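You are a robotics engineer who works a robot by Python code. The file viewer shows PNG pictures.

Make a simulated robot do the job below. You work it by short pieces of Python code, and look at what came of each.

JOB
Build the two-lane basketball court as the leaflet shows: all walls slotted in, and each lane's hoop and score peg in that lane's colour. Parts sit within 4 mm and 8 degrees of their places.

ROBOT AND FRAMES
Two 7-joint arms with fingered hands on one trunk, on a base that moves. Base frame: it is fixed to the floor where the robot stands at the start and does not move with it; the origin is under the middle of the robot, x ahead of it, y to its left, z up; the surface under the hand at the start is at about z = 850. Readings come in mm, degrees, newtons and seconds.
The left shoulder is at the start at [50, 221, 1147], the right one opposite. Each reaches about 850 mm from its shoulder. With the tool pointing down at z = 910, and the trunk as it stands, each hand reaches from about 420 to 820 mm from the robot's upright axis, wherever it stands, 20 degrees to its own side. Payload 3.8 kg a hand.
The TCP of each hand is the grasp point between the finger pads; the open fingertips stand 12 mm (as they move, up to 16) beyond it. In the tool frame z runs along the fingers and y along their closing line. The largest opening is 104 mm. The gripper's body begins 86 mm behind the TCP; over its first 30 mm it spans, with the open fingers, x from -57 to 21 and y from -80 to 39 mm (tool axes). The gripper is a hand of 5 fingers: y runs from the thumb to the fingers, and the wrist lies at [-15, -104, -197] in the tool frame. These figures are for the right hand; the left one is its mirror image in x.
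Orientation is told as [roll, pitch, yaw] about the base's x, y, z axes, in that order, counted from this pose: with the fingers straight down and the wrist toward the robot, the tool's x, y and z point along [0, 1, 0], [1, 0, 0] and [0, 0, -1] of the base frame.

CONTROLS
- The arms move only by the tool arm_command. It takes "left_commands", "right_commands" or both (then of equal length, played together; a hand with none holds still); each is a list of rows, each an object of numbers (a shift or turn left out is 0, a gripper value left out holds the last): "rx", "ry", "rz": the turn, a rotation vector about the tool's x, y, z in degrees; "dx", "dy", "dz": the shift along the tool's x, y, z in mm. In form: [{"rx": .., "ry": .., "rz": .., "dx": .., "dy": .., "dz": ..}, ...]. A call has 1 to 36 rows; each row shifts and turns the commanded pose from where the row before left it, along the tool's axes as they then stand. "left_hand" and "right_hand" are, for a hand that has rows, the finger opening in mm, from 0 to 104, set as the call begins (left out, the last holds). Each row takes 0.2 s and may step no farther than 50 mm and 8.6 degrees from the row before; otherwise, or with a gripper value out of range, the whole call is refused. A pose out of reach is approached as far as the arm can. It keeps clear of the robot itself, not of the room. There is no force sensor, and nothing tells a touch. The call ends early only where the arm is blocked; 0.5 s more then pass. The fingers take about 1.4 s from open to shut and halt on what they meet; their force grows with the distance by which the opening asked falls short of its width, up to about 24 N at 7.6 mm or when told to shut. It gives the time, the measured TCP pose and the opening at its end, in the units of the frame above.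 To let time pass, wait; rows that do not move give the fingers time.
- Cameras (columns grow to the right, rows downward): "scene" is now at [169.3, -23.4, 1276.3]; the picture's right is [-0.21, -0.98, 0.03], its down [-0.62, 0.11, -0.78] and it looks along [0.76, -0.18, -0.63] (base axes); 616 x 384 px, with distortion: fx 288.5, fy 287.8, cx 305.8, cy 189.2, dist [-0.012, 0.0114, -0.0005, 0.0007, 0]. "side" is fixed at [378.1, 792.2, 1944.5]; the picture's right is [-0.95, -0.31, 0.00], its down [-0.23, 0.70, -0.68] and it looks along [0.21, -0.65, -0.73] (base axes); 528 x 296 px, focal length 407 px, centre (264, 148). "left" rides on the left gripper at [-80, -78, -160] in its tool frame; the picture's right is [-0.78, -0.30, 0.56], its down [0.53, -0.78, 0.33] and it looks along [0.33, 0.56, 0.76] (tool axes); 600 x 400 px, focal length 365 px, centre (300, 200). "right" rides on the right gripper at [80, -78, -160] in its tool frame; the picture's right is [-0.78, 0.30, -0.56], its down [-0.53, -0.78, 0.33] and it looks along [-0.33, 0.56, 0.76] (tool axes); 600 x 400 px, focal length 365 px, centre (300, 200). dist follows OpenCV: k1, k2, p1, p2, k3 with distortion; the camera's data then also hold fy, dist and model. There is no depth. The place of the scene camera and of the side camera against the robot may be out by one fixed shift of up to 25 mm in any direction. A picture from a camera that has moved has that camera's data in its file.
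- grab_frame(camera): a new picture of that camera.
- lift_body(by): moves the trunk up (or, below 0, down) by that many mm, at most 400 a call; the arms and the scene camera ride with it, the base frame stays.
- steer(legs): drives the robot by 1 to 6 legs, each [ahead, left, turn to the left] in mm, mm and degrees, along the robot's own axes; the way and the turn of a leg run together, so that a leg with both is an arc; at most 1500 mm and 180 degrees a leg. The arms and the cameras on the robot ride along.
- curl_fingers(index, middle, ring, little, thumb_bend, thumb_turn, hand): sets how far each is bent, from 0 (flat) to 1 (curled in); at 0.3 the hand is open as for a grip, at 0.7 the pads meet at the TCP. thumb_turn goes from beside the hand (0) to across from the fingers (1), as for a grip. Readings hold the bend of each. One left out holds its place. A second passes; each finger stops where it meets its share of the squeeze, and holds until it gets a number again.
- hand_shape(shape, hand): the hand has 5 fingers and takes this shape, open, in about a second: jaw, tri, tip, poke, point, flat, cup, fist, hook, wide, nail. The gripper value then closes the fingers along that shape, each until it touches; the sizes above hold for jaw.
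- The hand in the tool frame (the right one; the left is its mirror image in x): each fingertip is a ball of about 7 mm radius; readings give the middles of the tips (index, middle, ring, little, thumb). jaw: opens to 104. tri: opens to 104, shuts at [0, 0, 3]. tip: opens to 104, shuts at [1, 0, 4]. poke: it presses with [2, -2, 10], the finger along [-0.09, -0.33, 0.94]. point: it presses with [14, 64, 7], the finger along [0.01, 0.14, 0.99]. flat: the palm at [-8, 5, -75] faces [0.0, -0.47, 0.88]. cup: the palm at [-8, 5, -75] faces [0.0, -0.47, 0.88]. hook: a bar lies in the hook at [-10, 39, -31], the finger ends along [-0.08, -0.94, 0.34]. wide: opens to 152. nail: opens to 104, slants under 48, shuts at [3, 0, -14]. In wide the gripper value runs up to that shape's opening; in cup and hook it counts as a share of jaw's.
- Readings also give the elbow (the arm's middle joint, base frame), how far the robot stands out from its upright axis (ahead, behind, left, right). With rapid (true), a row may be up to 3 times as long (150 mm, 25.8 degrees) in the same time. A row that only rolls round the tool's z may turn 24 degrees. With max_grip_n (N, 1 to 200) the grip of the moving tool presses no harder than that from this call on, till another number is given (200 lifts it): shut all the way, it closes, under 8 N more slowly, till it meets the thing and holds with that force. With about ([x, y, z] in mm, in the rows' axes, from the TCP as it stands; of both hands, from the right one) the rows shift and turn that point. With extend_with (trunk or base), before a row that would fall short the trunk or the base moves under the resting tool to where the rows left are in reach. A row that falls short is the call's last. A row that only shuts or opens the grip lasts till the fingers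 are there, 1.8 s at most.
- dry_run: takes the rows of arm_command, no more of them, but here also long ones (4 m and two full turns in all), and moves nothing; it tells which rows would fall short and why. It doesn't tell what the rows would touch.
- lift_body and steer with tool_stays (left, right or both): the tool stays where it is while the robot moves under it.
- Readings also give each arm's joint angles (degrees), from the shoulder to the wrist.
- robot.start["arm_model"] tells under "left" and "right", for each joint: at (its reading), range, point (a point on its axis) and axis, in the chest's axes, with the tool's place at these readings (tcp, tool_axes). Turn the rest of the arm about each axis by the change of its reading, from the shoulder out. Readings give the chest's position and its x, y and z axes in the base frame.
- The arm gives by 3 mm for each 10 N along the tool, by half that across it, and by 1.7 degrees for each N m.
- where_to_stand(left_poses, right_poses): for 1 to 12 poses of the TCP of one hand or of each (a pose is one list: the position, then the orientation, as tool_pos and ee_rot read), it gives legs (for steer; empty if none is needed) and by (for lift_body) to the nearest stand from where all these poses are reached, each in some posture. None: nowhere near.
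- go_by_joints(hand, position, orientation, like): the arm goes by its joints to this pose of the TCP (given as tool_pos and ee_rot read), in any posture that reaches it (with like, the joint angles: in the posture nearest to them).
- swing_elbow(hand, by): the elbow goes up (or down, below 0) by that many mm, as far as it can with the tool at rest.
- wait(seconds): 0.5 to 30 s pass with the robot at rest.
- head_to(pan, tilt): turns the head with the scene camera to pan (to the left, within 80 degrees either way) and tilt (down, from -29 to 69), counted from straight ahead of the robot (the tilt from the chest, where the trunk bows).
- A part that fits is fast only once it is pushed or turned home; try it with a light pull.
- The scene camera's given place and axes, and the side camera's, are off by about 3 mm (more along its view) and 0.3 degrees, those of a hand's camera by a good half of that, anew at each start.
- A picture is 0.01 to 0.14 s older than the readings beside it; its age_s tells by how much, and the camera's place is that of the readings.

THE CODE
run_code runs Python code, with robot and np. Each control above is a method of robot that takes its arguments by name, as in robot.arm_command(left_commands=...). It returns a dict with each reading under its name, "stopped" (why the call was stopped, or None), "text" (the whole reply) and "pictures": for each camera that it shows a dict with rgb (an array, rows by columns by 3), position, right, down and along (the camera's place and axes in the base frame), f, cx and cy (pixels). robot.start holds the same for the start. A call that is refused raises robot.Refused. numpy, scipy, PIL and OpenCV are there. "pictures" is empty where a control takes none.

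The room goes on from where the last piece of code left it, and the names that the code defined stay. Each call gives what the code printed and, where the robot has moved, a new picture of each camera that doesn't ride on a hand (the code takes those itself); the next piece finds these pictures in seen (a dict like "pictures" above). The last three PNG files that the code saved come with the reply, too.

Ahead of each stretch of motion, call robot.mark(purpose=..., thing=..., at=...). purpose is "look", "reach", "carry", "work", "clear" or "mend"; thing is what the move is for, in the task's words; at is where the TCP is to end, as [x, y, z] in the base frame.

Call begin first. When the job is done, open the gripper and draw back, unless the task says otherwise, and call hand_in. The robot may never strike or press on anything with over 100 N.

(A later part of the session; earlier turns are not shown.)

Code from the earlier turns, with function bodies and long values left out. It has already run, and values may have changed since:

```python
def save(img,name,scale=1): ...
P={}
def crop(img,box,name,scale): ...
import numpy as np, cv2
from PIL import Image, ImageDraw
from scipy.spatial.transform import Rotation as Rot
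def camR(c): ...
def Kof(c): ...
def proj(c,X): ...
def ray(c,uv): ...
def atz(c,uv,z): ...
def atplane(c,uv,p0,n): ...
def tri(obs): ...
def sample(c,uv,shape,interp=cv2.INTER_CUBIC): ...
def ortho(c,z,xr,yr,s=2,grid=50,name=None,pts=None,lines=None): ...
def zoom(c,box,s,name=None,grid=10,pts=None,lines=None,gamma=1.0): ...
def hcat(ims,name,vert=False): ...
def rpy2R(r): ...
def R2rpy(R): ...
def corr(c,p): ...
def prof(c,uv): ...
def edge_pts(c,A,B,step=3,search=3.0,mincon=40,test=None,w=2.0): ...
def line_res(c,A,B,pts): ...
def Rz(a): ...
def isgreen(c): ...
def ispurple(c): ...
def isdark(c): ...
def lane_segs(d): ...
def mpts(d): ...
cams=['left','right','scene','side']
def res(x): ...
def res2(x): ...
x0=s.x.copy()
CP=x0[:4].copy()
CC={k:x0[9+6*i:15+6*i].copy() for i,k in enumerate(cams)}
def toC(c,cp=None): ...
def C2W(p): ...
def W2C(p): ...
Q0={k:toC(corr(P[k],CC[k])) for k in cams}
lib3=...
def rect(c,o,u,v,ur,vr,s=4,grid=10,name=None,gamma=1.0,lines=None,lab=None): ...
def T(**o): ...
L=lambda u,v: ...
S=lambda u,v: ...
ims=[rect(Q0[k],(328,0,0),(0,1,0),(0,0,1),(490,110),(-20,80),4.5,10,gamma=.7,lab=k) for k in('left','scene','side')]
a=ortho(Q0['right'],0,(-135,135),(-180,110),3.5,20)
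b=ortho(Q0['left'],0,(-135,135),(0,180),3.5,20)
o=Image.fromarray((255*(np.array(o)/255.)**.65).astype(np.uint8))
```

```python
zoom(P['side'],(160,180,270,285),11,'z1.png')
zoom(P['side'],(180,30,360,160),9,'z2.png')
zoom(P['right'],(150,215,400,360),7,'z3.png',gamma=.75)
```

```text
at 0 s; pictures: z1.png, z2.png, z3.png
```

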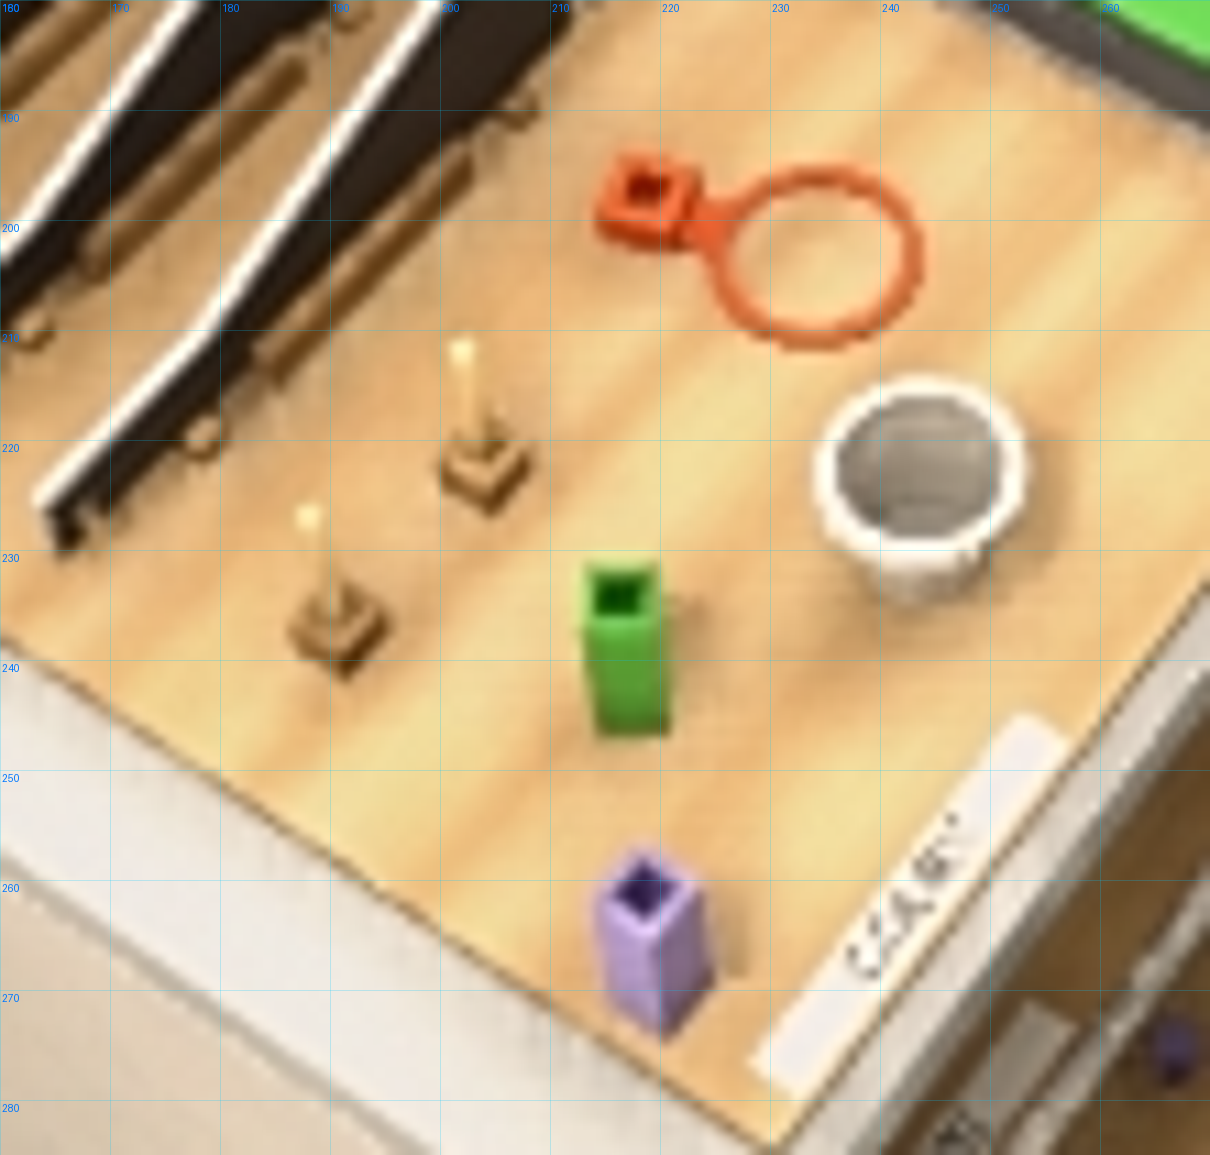

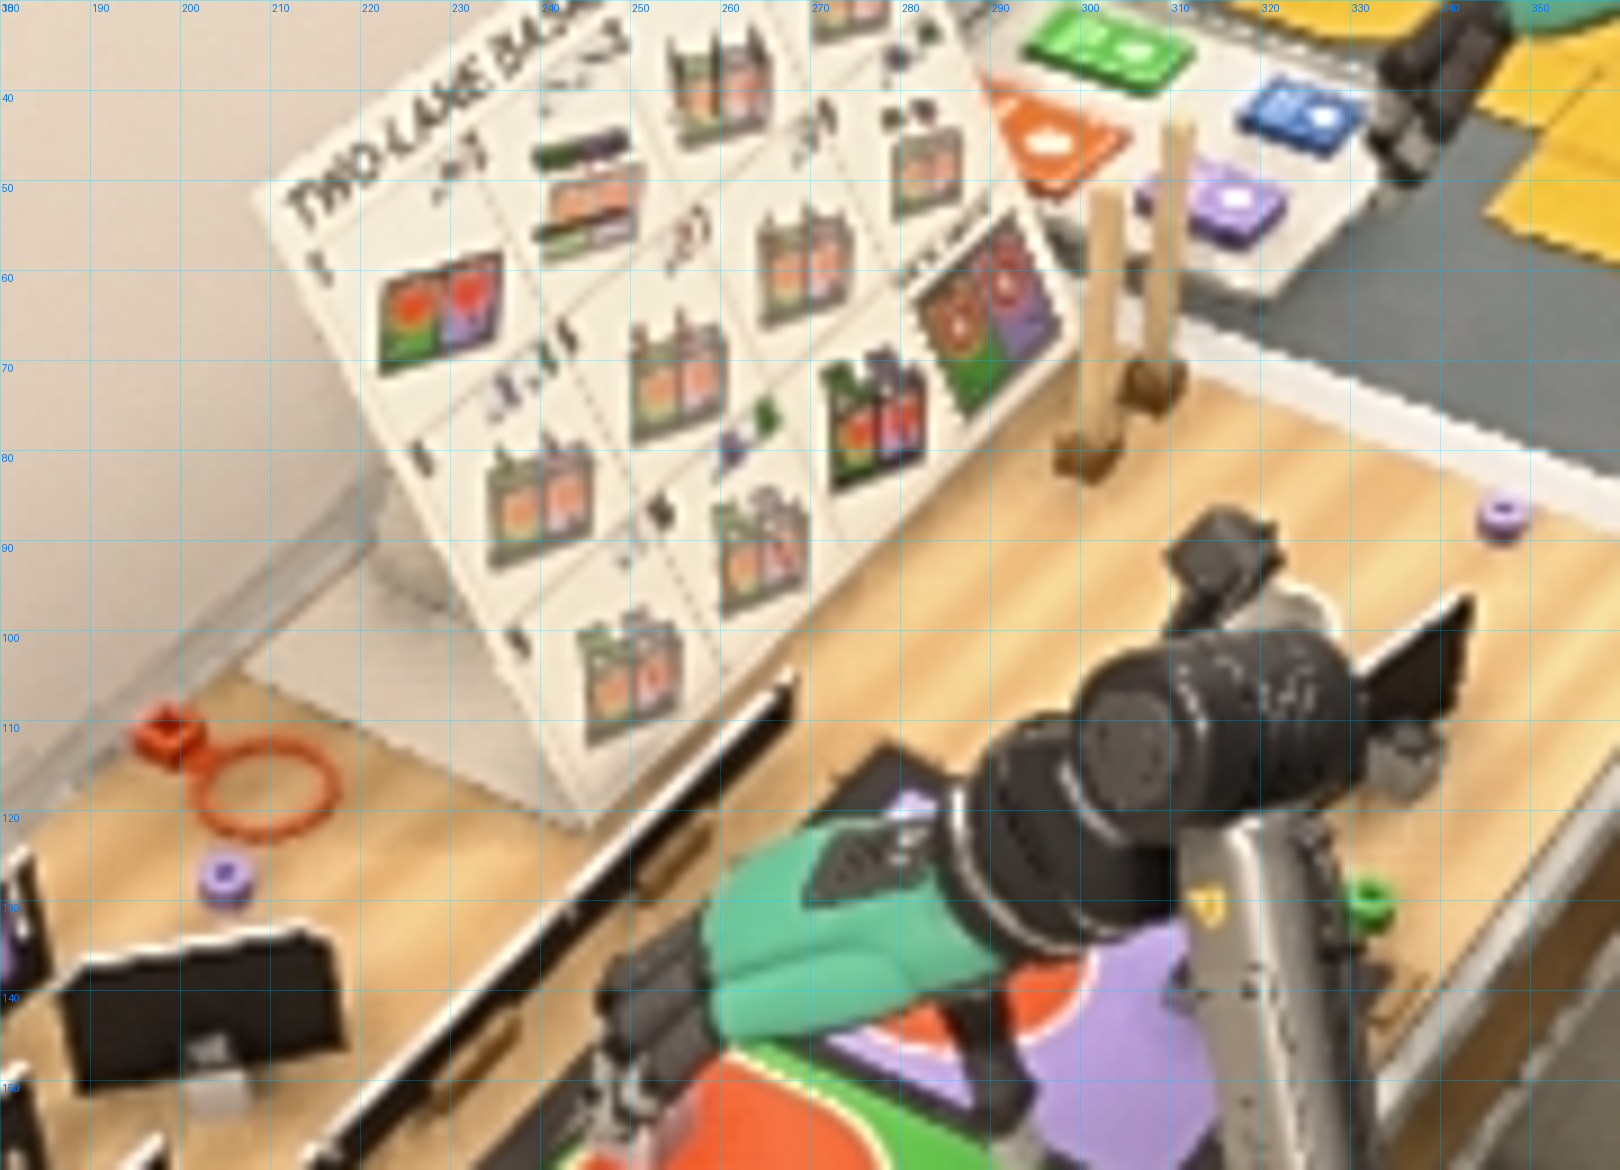

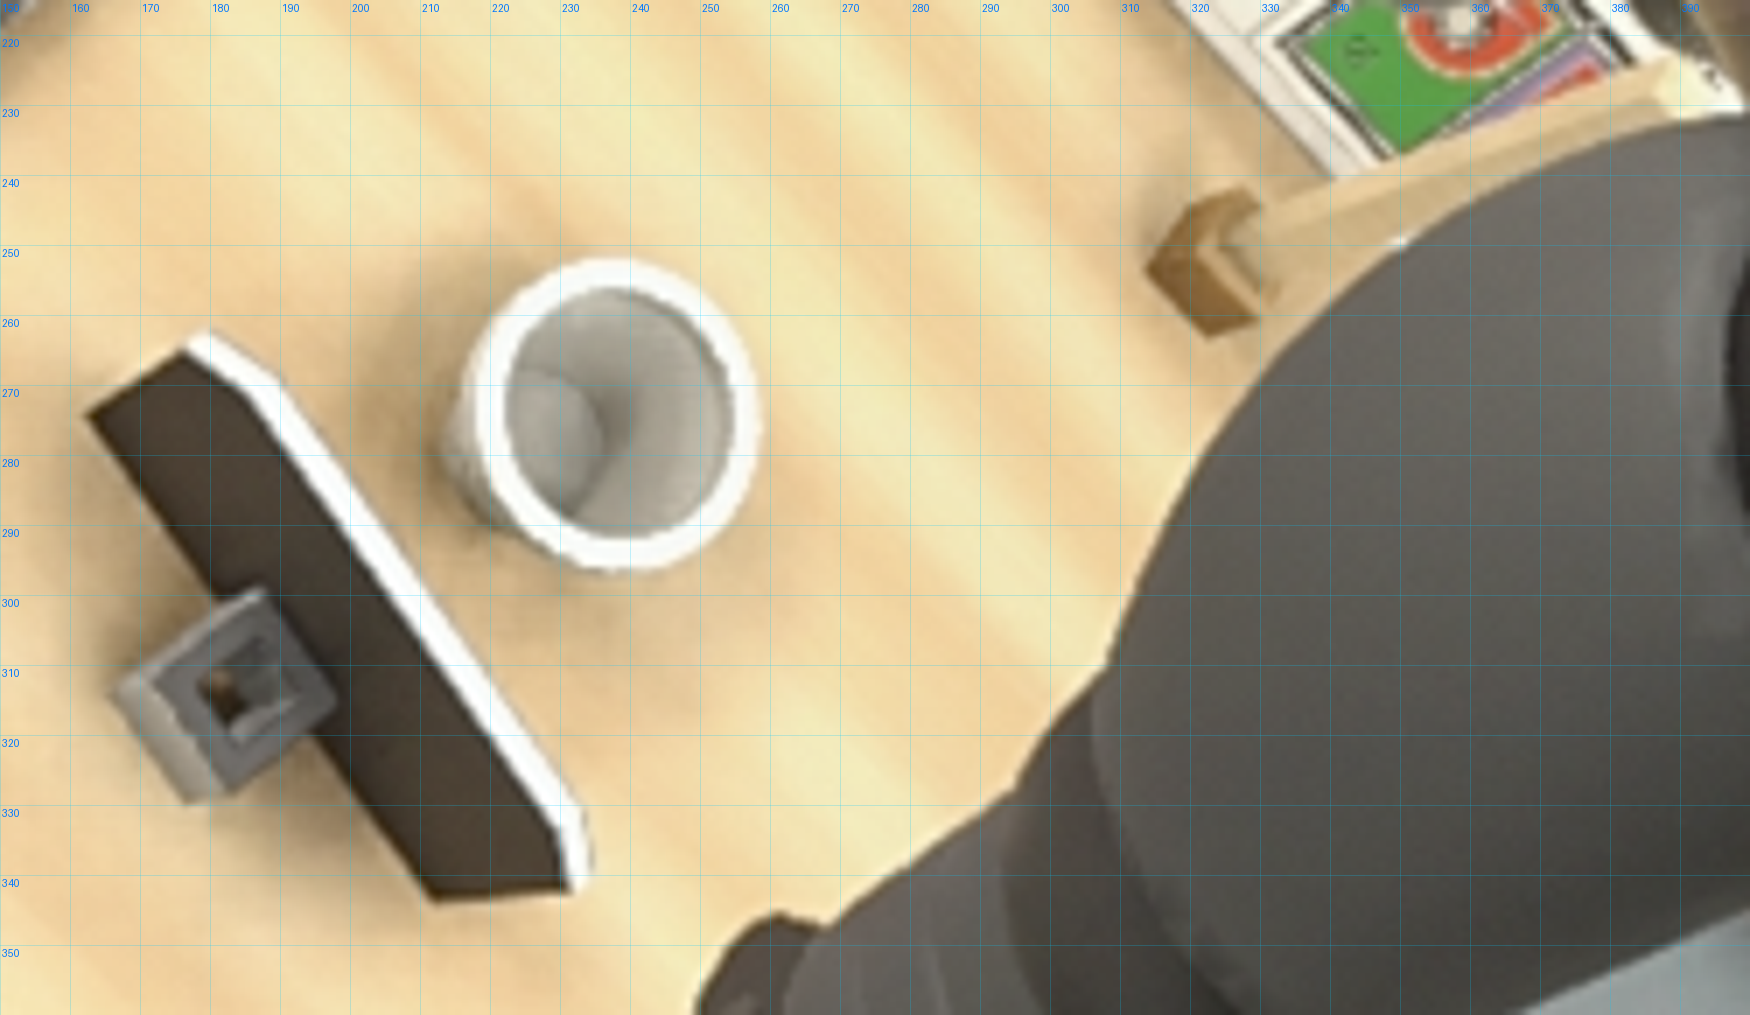

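```python
def T(**o):
    X,r=tri([(Q0[k],np.array(v)) for k,v in o.items()]); return X.round(1),np.abs(r).max().round(1)
A=lambda u,v:(35+u/10,145+v/10); B=lambda u,v:(405+u/9,105+v/9); D=lambda u,v:(160+u/11,180+v/11); F=lambda u,v:(180+u/9,30+v/9); G=lambda u,v:(150+u/7,215+v/7)
print('purple sleeve top',T(scene=A(211,522),side=D(645,890)))
print('green sleeve top',T(scene=A(730,357),side=D(620,595)))
print('peg1 top',T(scene=A(1073,120),side=D(461,351),left=(526/2,447/2)))
print('peg2 top',T(scene=A(795,103),side=D(308,516)))
print('rim1 collar',T(scene=A(1588,283),side=D(648,187),left=(689/2,402/2)))
print('net1 top',T(scene=A(1055,555),side=D(920,470),left=(625/2,620/2)))
print('post1 top',T(scene=B(868,92),side=F(1105,195),right=G(1680,88)))
print('post2 top',T(scene=B(1132,98),side=F(1180,125)))
print('net2 top',T(scene=B(510,812),right=G(618,413)))
print('bb2 BL',T(scene=B(215,1097),right=G(85,415)),'BR',T(scene=B(752,1198),right=G(432,905)))
print('bb2 TL',T(scene=B(380,860),right=G(243,395)),'TR',T(scene=B(843,937),right=G(556,828)))
print('bb2 SL',T(scene=B(300,897),right=G(183,350)),'SR',T(scene=B(882,990),right=G(573,893)))
print('bb2 collar',T(scene=B(530,1105),right=G(243,690)))
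print('bead g1',T(scene=B(145,1211),right=(114,283.8),side=F(1371,893)))
print('bead p1',T(scene=B(1270,1060),side=F(1503,513)))
print('bead p2',T(scene=S(1516,321),side=F(226,872),right=(193,4.6)))
print('rim2 collar',T(scene=S(1677,236),side=F(170,722),right=(243.2,18)))
print('bb1 BR',T(left=L(1570,350),side=F(347,1050)),'BL',T(left=L(1147,293),side=F(78,1096)),'collar',T(left=L(1290,298),scene=S(1235,370)))
print('post socket p',T(right=(155.3,119),scene=(350.3,169.5)),'g',T(right=(63.5,23.2),left=(508.6,117.8)))
print('peg socket p',T(right=(77.6,208.6),scene=(372.2,220.5)),'g',T(left=(524.2,268.4),scene=(254.8,213.2)))
print('leaflet',T(scene=(347.3,33.7),side=F(250,190)),T(right=(197,83),side=F(590,830)),T(right=(1043/2,323/2),side=(70+912/4.5,13/4.5)))
def pose(pc,yaw,pitch=0,roll=0):
    R=Rz(CP[3])@rpy2R([roll,pitch,yaw]); return list(np.round(C2W(pc),1))+list(np.round(R2rpy(R),2))
tests={'backwall':dict(left_poses=[pose((330,304,58),0)]),'rim2':dict(left_poses=[pose((380,0,5),0)]),
'all':dict(left_poses=[pose((330,304,58),0),pose((380,0,5),0),pose((107,0,58),0),pose((-60,113,30),0),pose((-85,470,40),0),pose((225,455,5),0)],right_poses=[pose((160,-460,130),0),pose((-107,0,20),0),pose((-85,-200,5),0)])}
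for k,v in tests.items():
    try: print(k,robot.where_to_stand(**v)['text'])
    except Exception as e: print(k,e)
```

```text
purple sleeve top (array([-88.5, 473.8,  46.8]), np.float64(0.0))
green sleeve top (array([-31.2, 411.4,  46.4]), np.float64(0.1))
peg1 top (array([ 48.1, 379.4,  54. ]), np.float64(0.3))
peg2 top (array([ 47.8, 441.9,  54.5]), np.float64(0.0))
rim1 collar (array([ 65.3, 282.1,   4.9]), np.float64(0.5))
net1 top (array([-68.2, 329.8,  32.6]), np.float64(0.5))
post1 top (array([ 158.2, -396.8,  143.1]), np.float64(0.9))
post2 top (array([ 154.3, -456.5,  147.1]), np.float64(0.4))
net2 top (array([   4.7, -297.4,   35.2]), np.float64(0.0))
bb2 BL (array([ -46.3, -231.5,  -10. ]), np.float64(0.2)) BR (array([ -68. , -338.4,   -8.5]), np.float64(0.1))
bb2 TL (array([ -50.2, -242.1,   63.8]), np.float64(0.2)) TR (array([ -66.2, -326.1,   64.7]), np.float64(0.2))
bb2 SL (array([ -46.7, -231.5,   49.8]), np.float64(0.2)) SR (array([ -67.9, -338.4,   52.8]), np.float64(0.1))
bb2 collar (array([ -70. , -281.7,   17. ]), np.float64(0.1))
bead g1 (array([ -94.6, -200.1,    4.7]), np.float64(0.2))
bead p1 (array([ -28.7, -461.1,    3.9]), np.float64(0.4))
bead p2 (array([308.7,  55.6,   4.2]), np.float64(0.2))
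rim2 collar (array([386.5,  -1.7,   5.3]), np.float64(0.1))
bb1 BR (array([212.6,  97.8, -10.2]), np.float64(0.1)) BL (array([285.5, 178.2,  -9.1]), np.float64(0.2)) collar (array([234.5, 145.4,  19. ]), np.float64(0.6))
post socket p (array([ 80.8, -78. ,  29.9]), np.float64(0.5)) g (array([81.7, 78.6, 29.2]), np.float64(0.0))
peg socket p (array([ -65.4, -112.2,   16.6]), np.float64(0.0)) g (array([-64.9, 112. ,  15.7]), np.float64(0.2))
leaflet (array([356.8, -58. , 255.8]), np.float64(0.0)) (array([202.5, -56.5,  -3.2]), np.float64(0.3)) (array([ 360.2, -481.4,  251.8]), np.float64(0.5))
backwall legs: [[300.0, 150.0, 0.0], [0.0, 0.0, -30.0]]
by: -100.0
rim2 legs: [[150.0, -150.0, 0.0], [0.0, 0.0, -60.0]]
by: -100.0
all legs: None
by: None
at 0 s; pictures: scene, side
```

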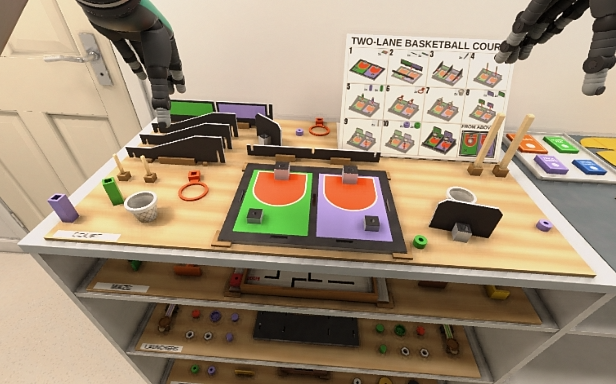

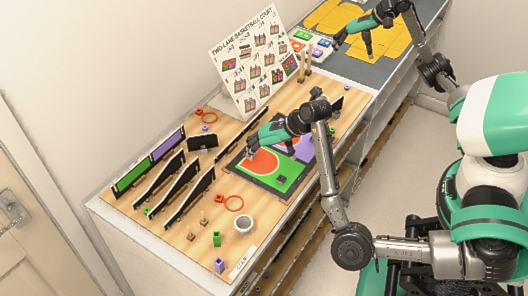

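```python
cs=corr(P['side'],CC['side'])
lines=[]
for z in (0,200,400):
    lines.append([[320*np.cos(t),320*np.sin(t),z] for t in np.linspace(0,2*np.pi,60)])
lines.append([C2W((-160,y,-869)) for y in (-550,550)])
lines.append([C2W((-160,y,-469)) for y in (-550,550)])
zoom(cs,(290,130,528,296),7,'z1.png',grid=0,lines=lines,gamma=.7)
zoom(cs,(290,130,528,296),7,'z2.png',grid=0,gamma=.6)
for name,kw in {'bw':dict(left_poses=[pose((330,304,58),0)]),'bw tilt':dict(left_poses=[pose((330,304,58),0,-20)]),'bw tilt2':dict(left_poses=[pose((330,304,58),0,-35)]),'rim':dict(left_poses=[pose((386,0,5),0,-20)]),'fw':dict(right_poses=[pose((165,0,20),0),pose((-107,0,20),0)])}.items():
    print(name,robot.where_to_stand(**kw)['text'])
```

```text
bw legs: [[300.0, 150.0, 0.0], [0.0, 0.0, -30.0]]
by: -100.0
bw tilt legs: [[225.0, -75.0, 0.0], [0.0, 0.0, -15.0]]
by: -100.0
bw tilt2 legs: [[225.0, 0.0, 0.0]]
by: -200.0
rim legs: [[225.0, -225.0, 0.0], [0.0, 0.0, -15.0]]
by: -100.0
fw legs: [[150.0, -75.0, 0.0]]
by: 0.0
at 0 s; pictures: scene, side, z1.png, z2.png
```

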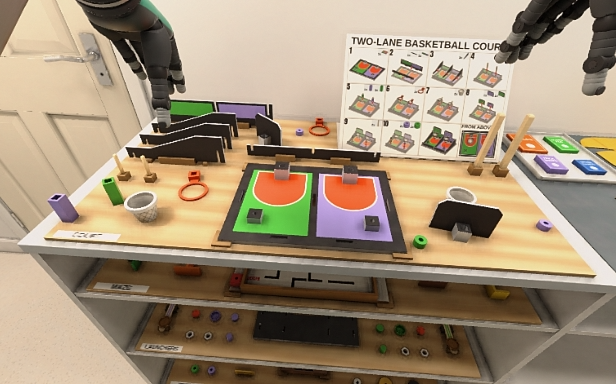

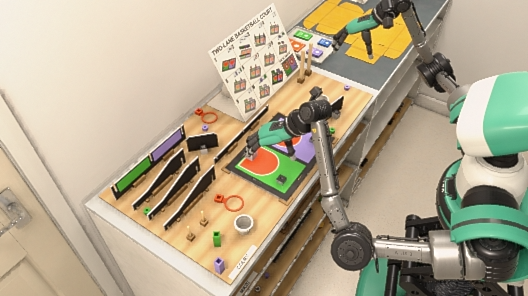

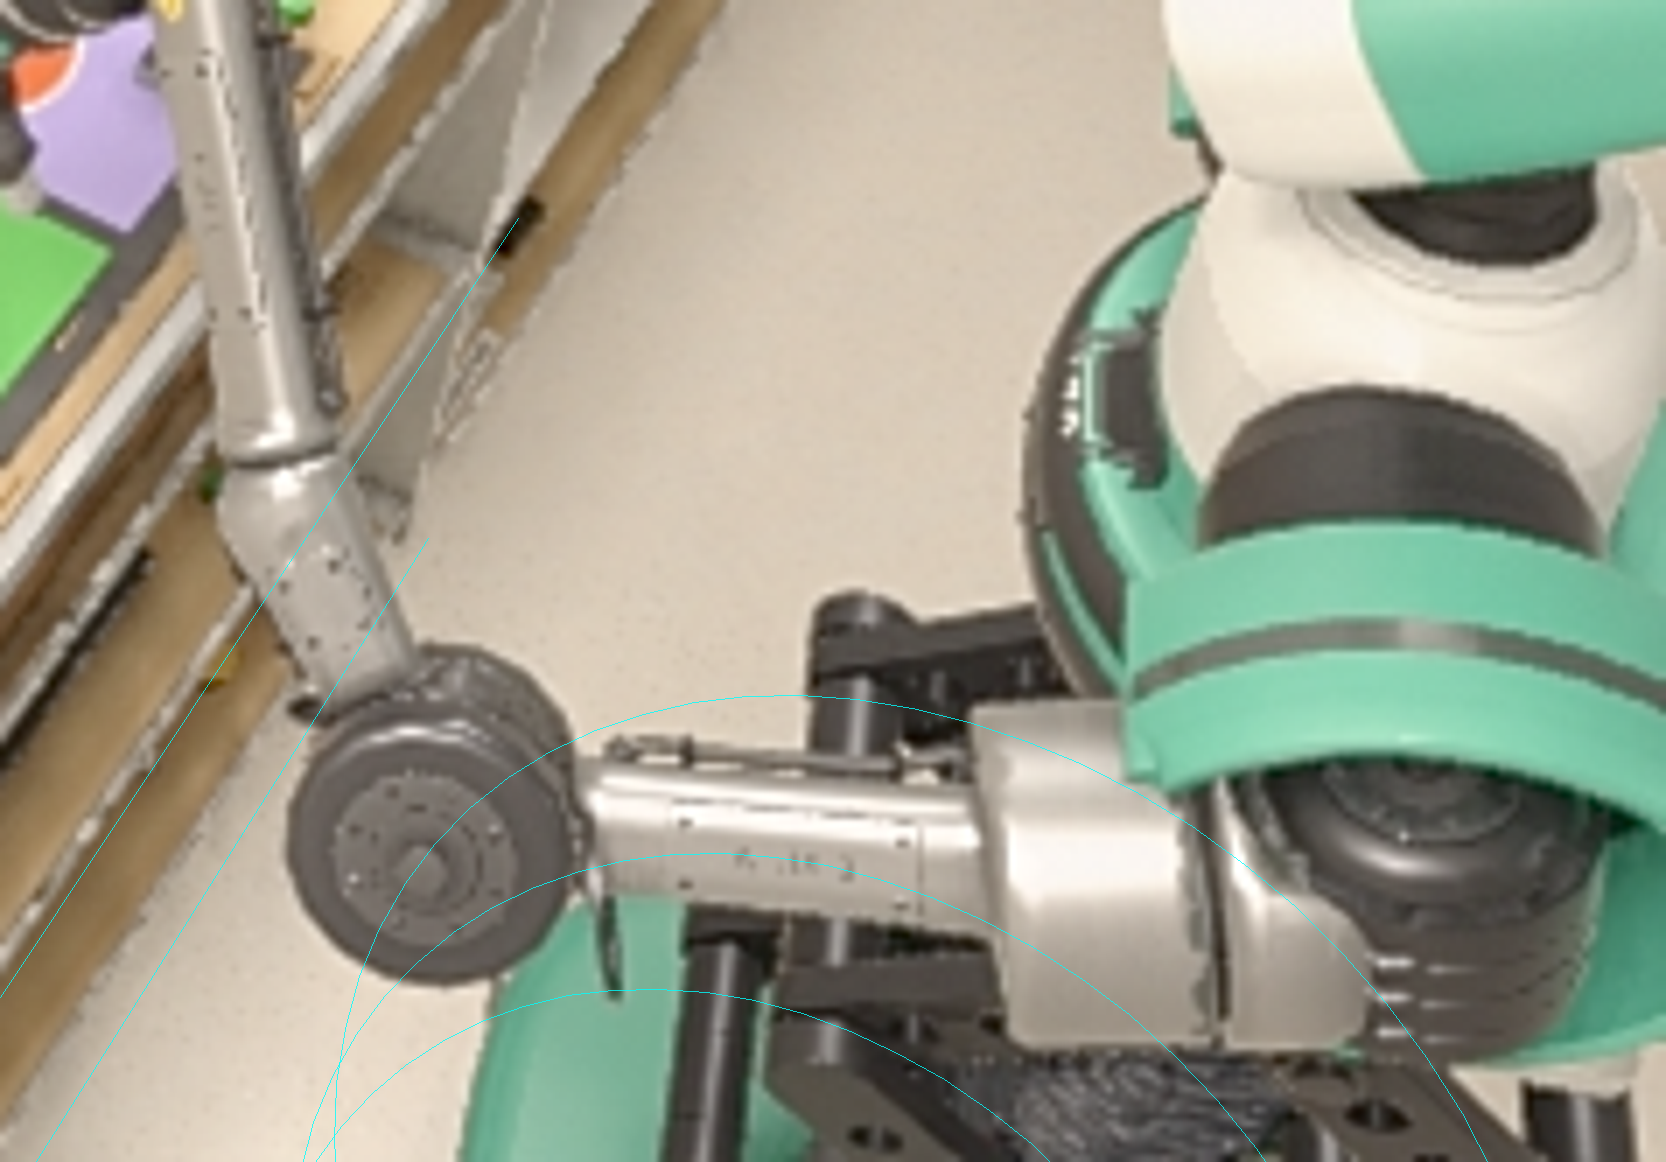

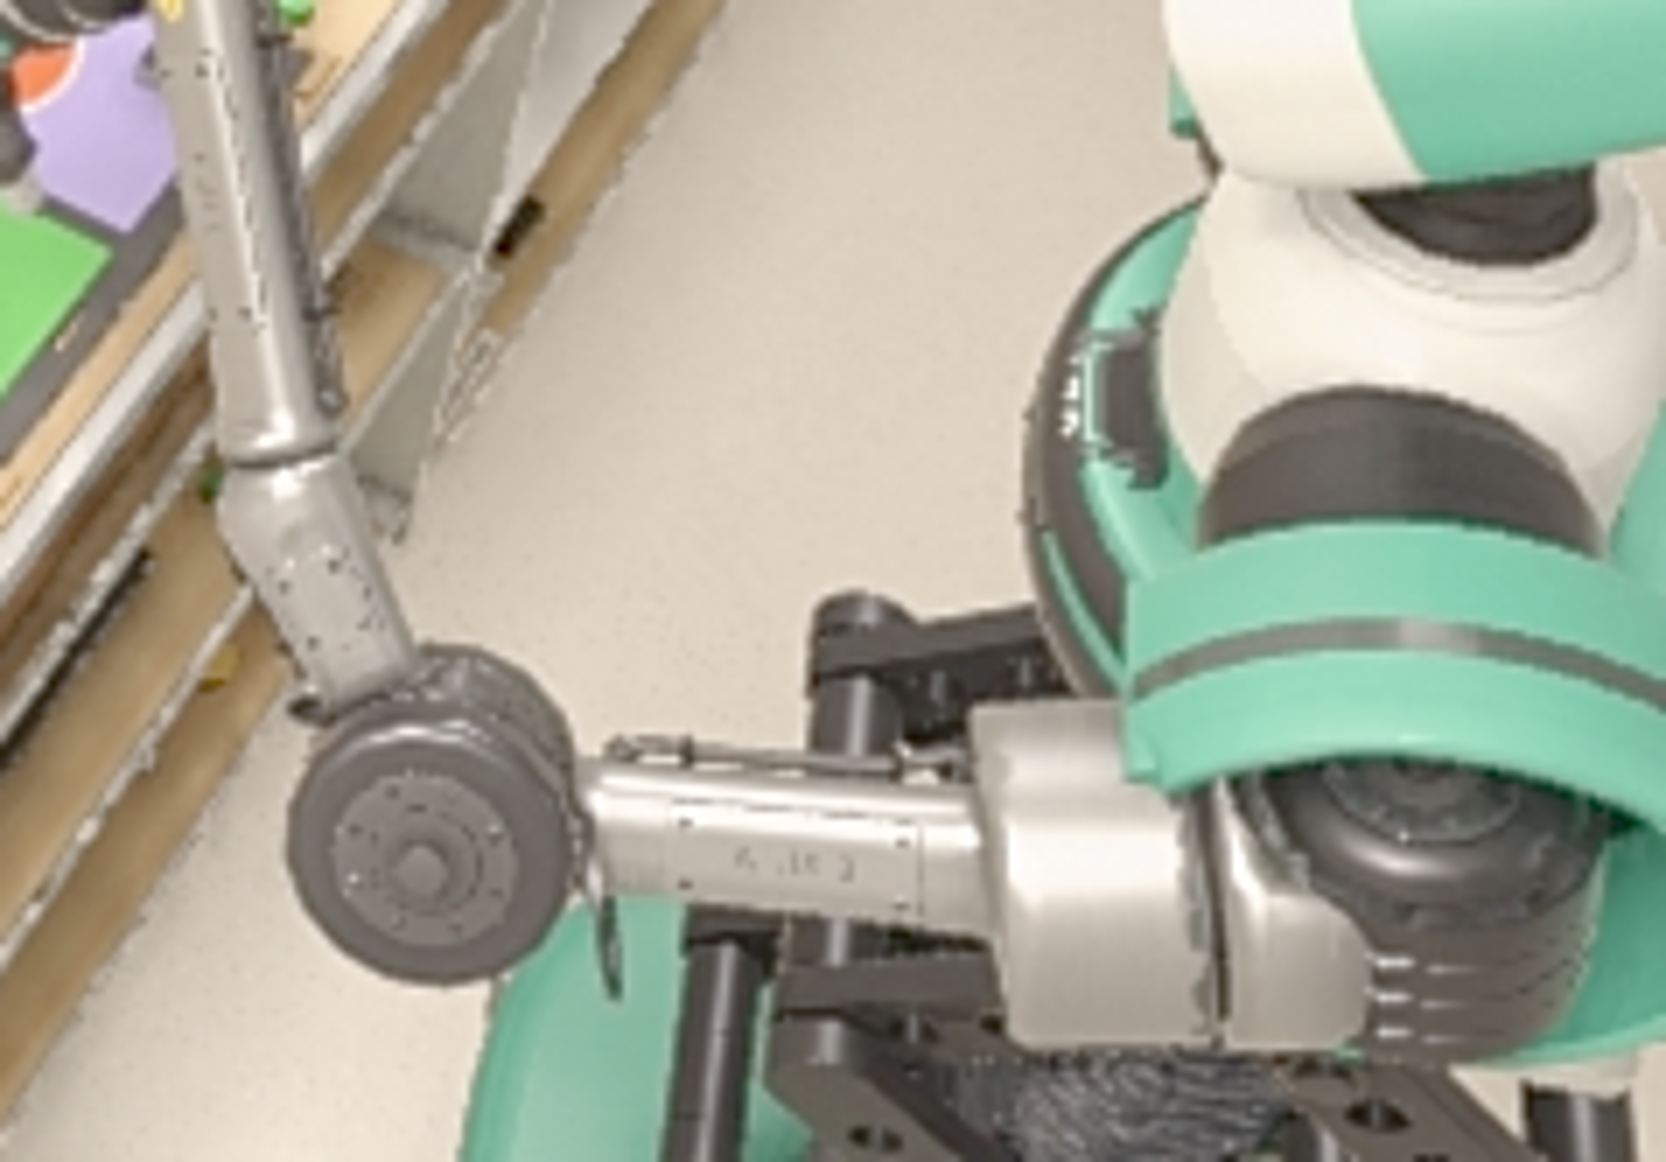

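```python
for z in (0,100,200,300): print(z,atz(cs,[(290+462/7,130+1150/7),(290+490/7,130+1010/7),(290+560/7,130+915/7)],z).round(0).tolist())
for z in (300,400,500,600): print(z,atz(cs,[(290+810/7,130+630/7),(290+770/7,130+1050/7),(290+668/7,130+1140/7)],z).round(0).tolist())
for z in (950,1050,1150): print('chest',z,atz(cs,[(290+1022/7,130+480/7)],z).round(0).tolist())
lib4=r'''
AM=robot.start['arm_model']
def fk(h,q,full=False):
    m=AM[h]; R=np.eye(3); t=np.zeros(3); pts=[]; ax=[]
    for i in range(7):
        p=np.array(m['point'][i]); a=np.array(m['axis'][i]); a=a/np.linalg.norm(a)
        pts.append(R@p+t); ax.append(R@a)
        Ri=Rot.from_rotvec(a*np.radians(q[i]-m['at'][i])).as_matrix()
        t=R@(p-Ri@p)+t; R=R@Ri
    P_=R@np.array(m['tcp'])+t; Rt=R@np.array(m['tool_axes']).T
    return (P_,Rt,np.array(pts),np.array(ax)) if full else (P_,Rt)
def ik(h,p,R,q0,wq=0.02,margin=3):
    """p,R in chest axes; damped least squares with limits"""
    rg=np.array(AM[h]['range']); lo,hi=rg[:,0]+margin,rg[:,1]-margin
    q=np.clip(np.array(q0,float),lo,hi); mid=(lo+hi)/2; half=(hi-lo)/2
    for it in range(120):
        P_,Rt,pts,ax=fk(h,q,True)
        e=np.r_[p-P_,Rot.from_matrix(R@Rt.T).as_rotvec()*250]
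        J=np.r_[np.cross(ax,P_-pts).T,ax.T*250]*np.pi/180
        free=np.ones(7,bool)
        for _ in range(3):
            Jf=J*free; Ji=Jf.T@np.linalg.inv(Jf@Jf.T+0.05*np.eye(6))
            g=-((q-mid)/half)**5*free*(2.0 if it<80 else 0)
            dq=Ji@e+(np.eye(7)-Ji@Jf)@g
            bad=((q<=lo)&(dq<0))|((q>=hi)&(dq>0))
            if not (bad&free).any(): break
            free&=~bad
        dq=dq*free; m=abs(dq).max()
        if m>12: dq*=12/m
        q=np.clip(q+dq,lo,hi)
        if m<0.05 and np.linalg.norm(e)<.3: break
    P_,Rt=fk(h,q)
    return q,np.linalg.norm(np.r_[p-P_,Rot.from_matrix(R@Rt.T).as_rotvec()*250])
'''
open('lib4.py','w').write(lib4); exec(lib4)
st=robot.start
for h in('left','right'):
    p,R=fk(h,st[h+'_joint angles']); Rc=np.array(st['chest axes']).T
    print(Rc@p+st['chest position'],st[h+'_tool_pos'])
print(robot.dry_run(left_commands=[dict(dy=400,dz=180,dx=100)])['text'])
print(robot.dry_run(left_commands=[dict(dy=300,dz=180,dx=100)])['text'])
print(robot.dry_run(left_commands=[dict(dy=220,dz=180,dx=100)]))
```

```text
0 [[209.0, -142.0, 0.0], [207.0, -251.0, 0.0], [169.0, -342.0, 0.0]]
100 [[218.0, -94.0, 100.0], [216.0, -198.0, 100.0], [180.0, -284.0, 100.0]]
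200 [[227.0, -46.0, 200.0], [225.0, -144.0, 200.0], [191.0, -226.0, 200.0]]
300 [[236.0, 2.0, 300.0], [234.0, -91.0, 300.0], [203.0, -168.0, 300.0]]
300 [[72.0, -431.0, 300.0], [69.0, -119.0, 300.0], [121.0, -43.0, 300.0]]
400 [[91.0, -357.0, 400.0], [88.0, -63.0, 400.0], [137.0, 8.0, 400.0]]
500 [[110.0, -283.0, 500.0], [107.0, -8.0, 500.0], [153.0, 59.0, 500.0]]
600 [[129.0, -208.0, 600.0], [127.0, 47.0, 600.0], [169.0, 109.0, 600.0]]
chest 950 [117.0, -54.0, 950.0]
chest 1050 [144.0, 31.0, 1050.0]
chest 1150 [171.0, 116.0, 1150.0]
[ 592.56   62.27 1109.74] [593.2, 60.9, 1109.6]
[ 459.15 -378.41 1177.47] [460.0, -379.6, 1176.9]
left hand would fall short: row 1 (row 1: the arm is stretched; short by 258.0 mm and 0.0 degrees; no clear posture reaches the last pose from here; it does with the base 300.0 mm ahead and 0.0 to the left; with extend_with the robot looks for a place from which the rows are in reach)
left fingertips at the last pose, as now bent (base frame): [[1051.0, 156.0, 927.0], [1052.0, 173.0, 926.0], [1053.0, 190.0, 930.0], [1050.0, 205.0, 949.0], [934.0, 162.0, 928.0]]
left hand would fall short: row 1 (row 1: the arm is stretched; short by 149.0 mm and 0.0 degrees; no clear posture reaches the last pose from here; it does with the base 200.0 mm ahead and 0.0 to the left; with extend_with the robot looks for a place from which the rows are in reach)
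left fingertips at the last pose, as now bent (base frame): [[951.0, 156.0, 927.0], [952.0, 173.0, 926.0], [953.0, 190.0, 930.0], [950.0, 205.0, 949.0], [834.0, 162.0, 928.0]]
{'stopped': None, 'text': 'left hand would fall short: row 1 (row 1: the arm is stretched; short by 52.0 mm and 0.0 degrees; the last pose is in reach with the trunk moved by -150.0 mm; with extend_with the robot looks for a place from which the rows are in reach)\nleft fingertips at the last pose, as now bent (base frame): [[871.0, 156.0, 927.0], [872.0, 173.0, 926.0], [873.0, 190.0, 930.0], [870.0, 205.0, 949.0], [754.0, 162.0, 928.0]]', 'left hand would fall short': 'row 1 (row 1: the arm is stretched; short by 52.0 mm and 0.0 degrees; the last pose is in reach with the trunk moved by -150.0 mm; with extend_with the robot looks for a place from which the rows are in reach)', 'left fingertips at the last pose, as now bent (base frame)': [[871.0, 156.0, 927.0], [872.0, 173.0, 926.0], [873.0, 190.0, 930.0], [870.0, 205.0, 949.0], [754.0, 162.0, 928.0]], 'pictures': {}}
at 0 s; pictures: scene, side
```

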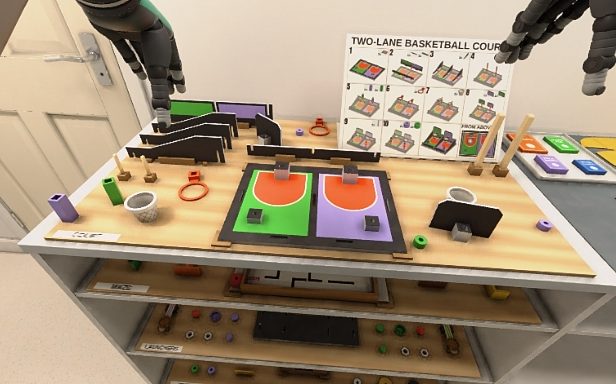

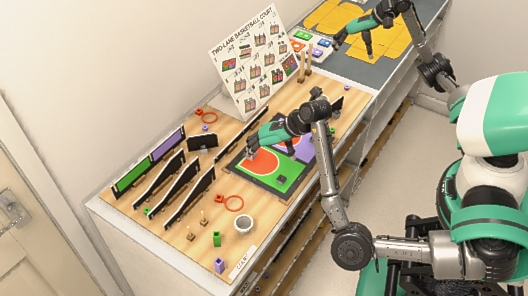

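```python
import re
pl=np.array(st['left_tool_pos'])
for z in (930,875):
  for x in (740,770,790,810,830,850,870,890,920):
    d=np.array([x,221,z])-pl
    t=robot.dry_run(left_commands=[dict(dx=d[1],dy=d[0],dz=-d[2])])['text'].split('\n')[0]
    print(z,x,t[40:210])
a=zoom(P['scene'],(90,0,200,140),7,None); b=zoom(P['left'],(0,0,260,170),4,None,gamma=1.5)
hcat([a,b],'z1.png')
a=zoom(P['side'],(0,100,200,296),6,'z2.png',gamma=1.5)
```

```text
930 740 
930 770 
930 790 : the arm is stretched; short by 18.0 mm and 0.0 degrees; the last pose is in reach with the trunk moved by -50.0 mm; with extend_with the robot looks for a place from wh
930 810 : the arm is stretched; short by 47.0 mm and 0.0 degrees; the last pose is in reach with the trunk moved by -100.0 mm; with extend_with the robot looks for a place from w
930 830 : the arm is stretched; short by 73.0 mm and 0.0 degrees; no clear posture reaches the last pose from here; it does with the base 100.0 mm ahead and 0.0 to the left; with
930 850 : the arm is stretched; short by 100.0 mm and 0.0 degrees; no clear posture reaches the last pose from here; it does with the base 100.0 mm ahead and 0.0 to the left and 
930 870 : the arm is stretched; short by 125.0 mm and 0.0 degrees; no clear posture reaches the last pose from here; it does with the base 100.0 mm ahead and 0.0 to the left and 
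930 890 : the arm is stretched; short by 149.0 mm and 0.0 degrees; no clear posture reaches the last pose from here; it does with the base 200.0 mm ahead and 0.0 to the left; wit
930 920 : the arm is stretched; short by 182.0 mm and 0.0 degrees; no clear posture reaches the last pose from here; it does with the base 200.0 mm ahead and 0.0 to the left; wit
875 740 
875 770 
875 790 : the arm is stretched; short by 25.0 mm and 0.0 degrees; the last pose is in reach with the trunk moved by -50.0 mm; with extend_with the robot looks for a place from wh
875 810 : the arm is stretched; short by 54.0 mm and 0.0 degrees; the last pose is in reach with the trunk moved by -100.0 mm; with extend_with the robot looks for a place from w
875 830 : the arm is stretched; short by 81.0 mm and 0.0 degrees; the last pose is in reach with the trunk moved by -150.0 mm; with extend_with the robot looks for a place from w
875 850 : the arm is stretched; short by 108.0 mm and 0.0 degrees; no clear posture reaches the last pose from here; it does with the base 100.0 mm ahead and 0.0 to the left and 
875 870 : the arm is stretched; short by 132.0 mm and 0.0 degrees; no clear posture reaches the last pose from here; it does with the base 100.0 mm ahead and 0.0 to the left and 
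875 890 : the arm is stretched; short by 157.0 mm and 0.0 degrees; no clear posture reaches the last pose from here; it does with the base 200.0 mm ahead and 0.0 to the left; wit
875 920 : the arm is stretched; short by 192.0 mm and 0.0 degrees; no clear posture reaches the last pose from here; it does with the base 200.0 mm ahead and 0.0 to the left; wit
at 0 s; pictures: scene, side, z1.png, z2.png
```

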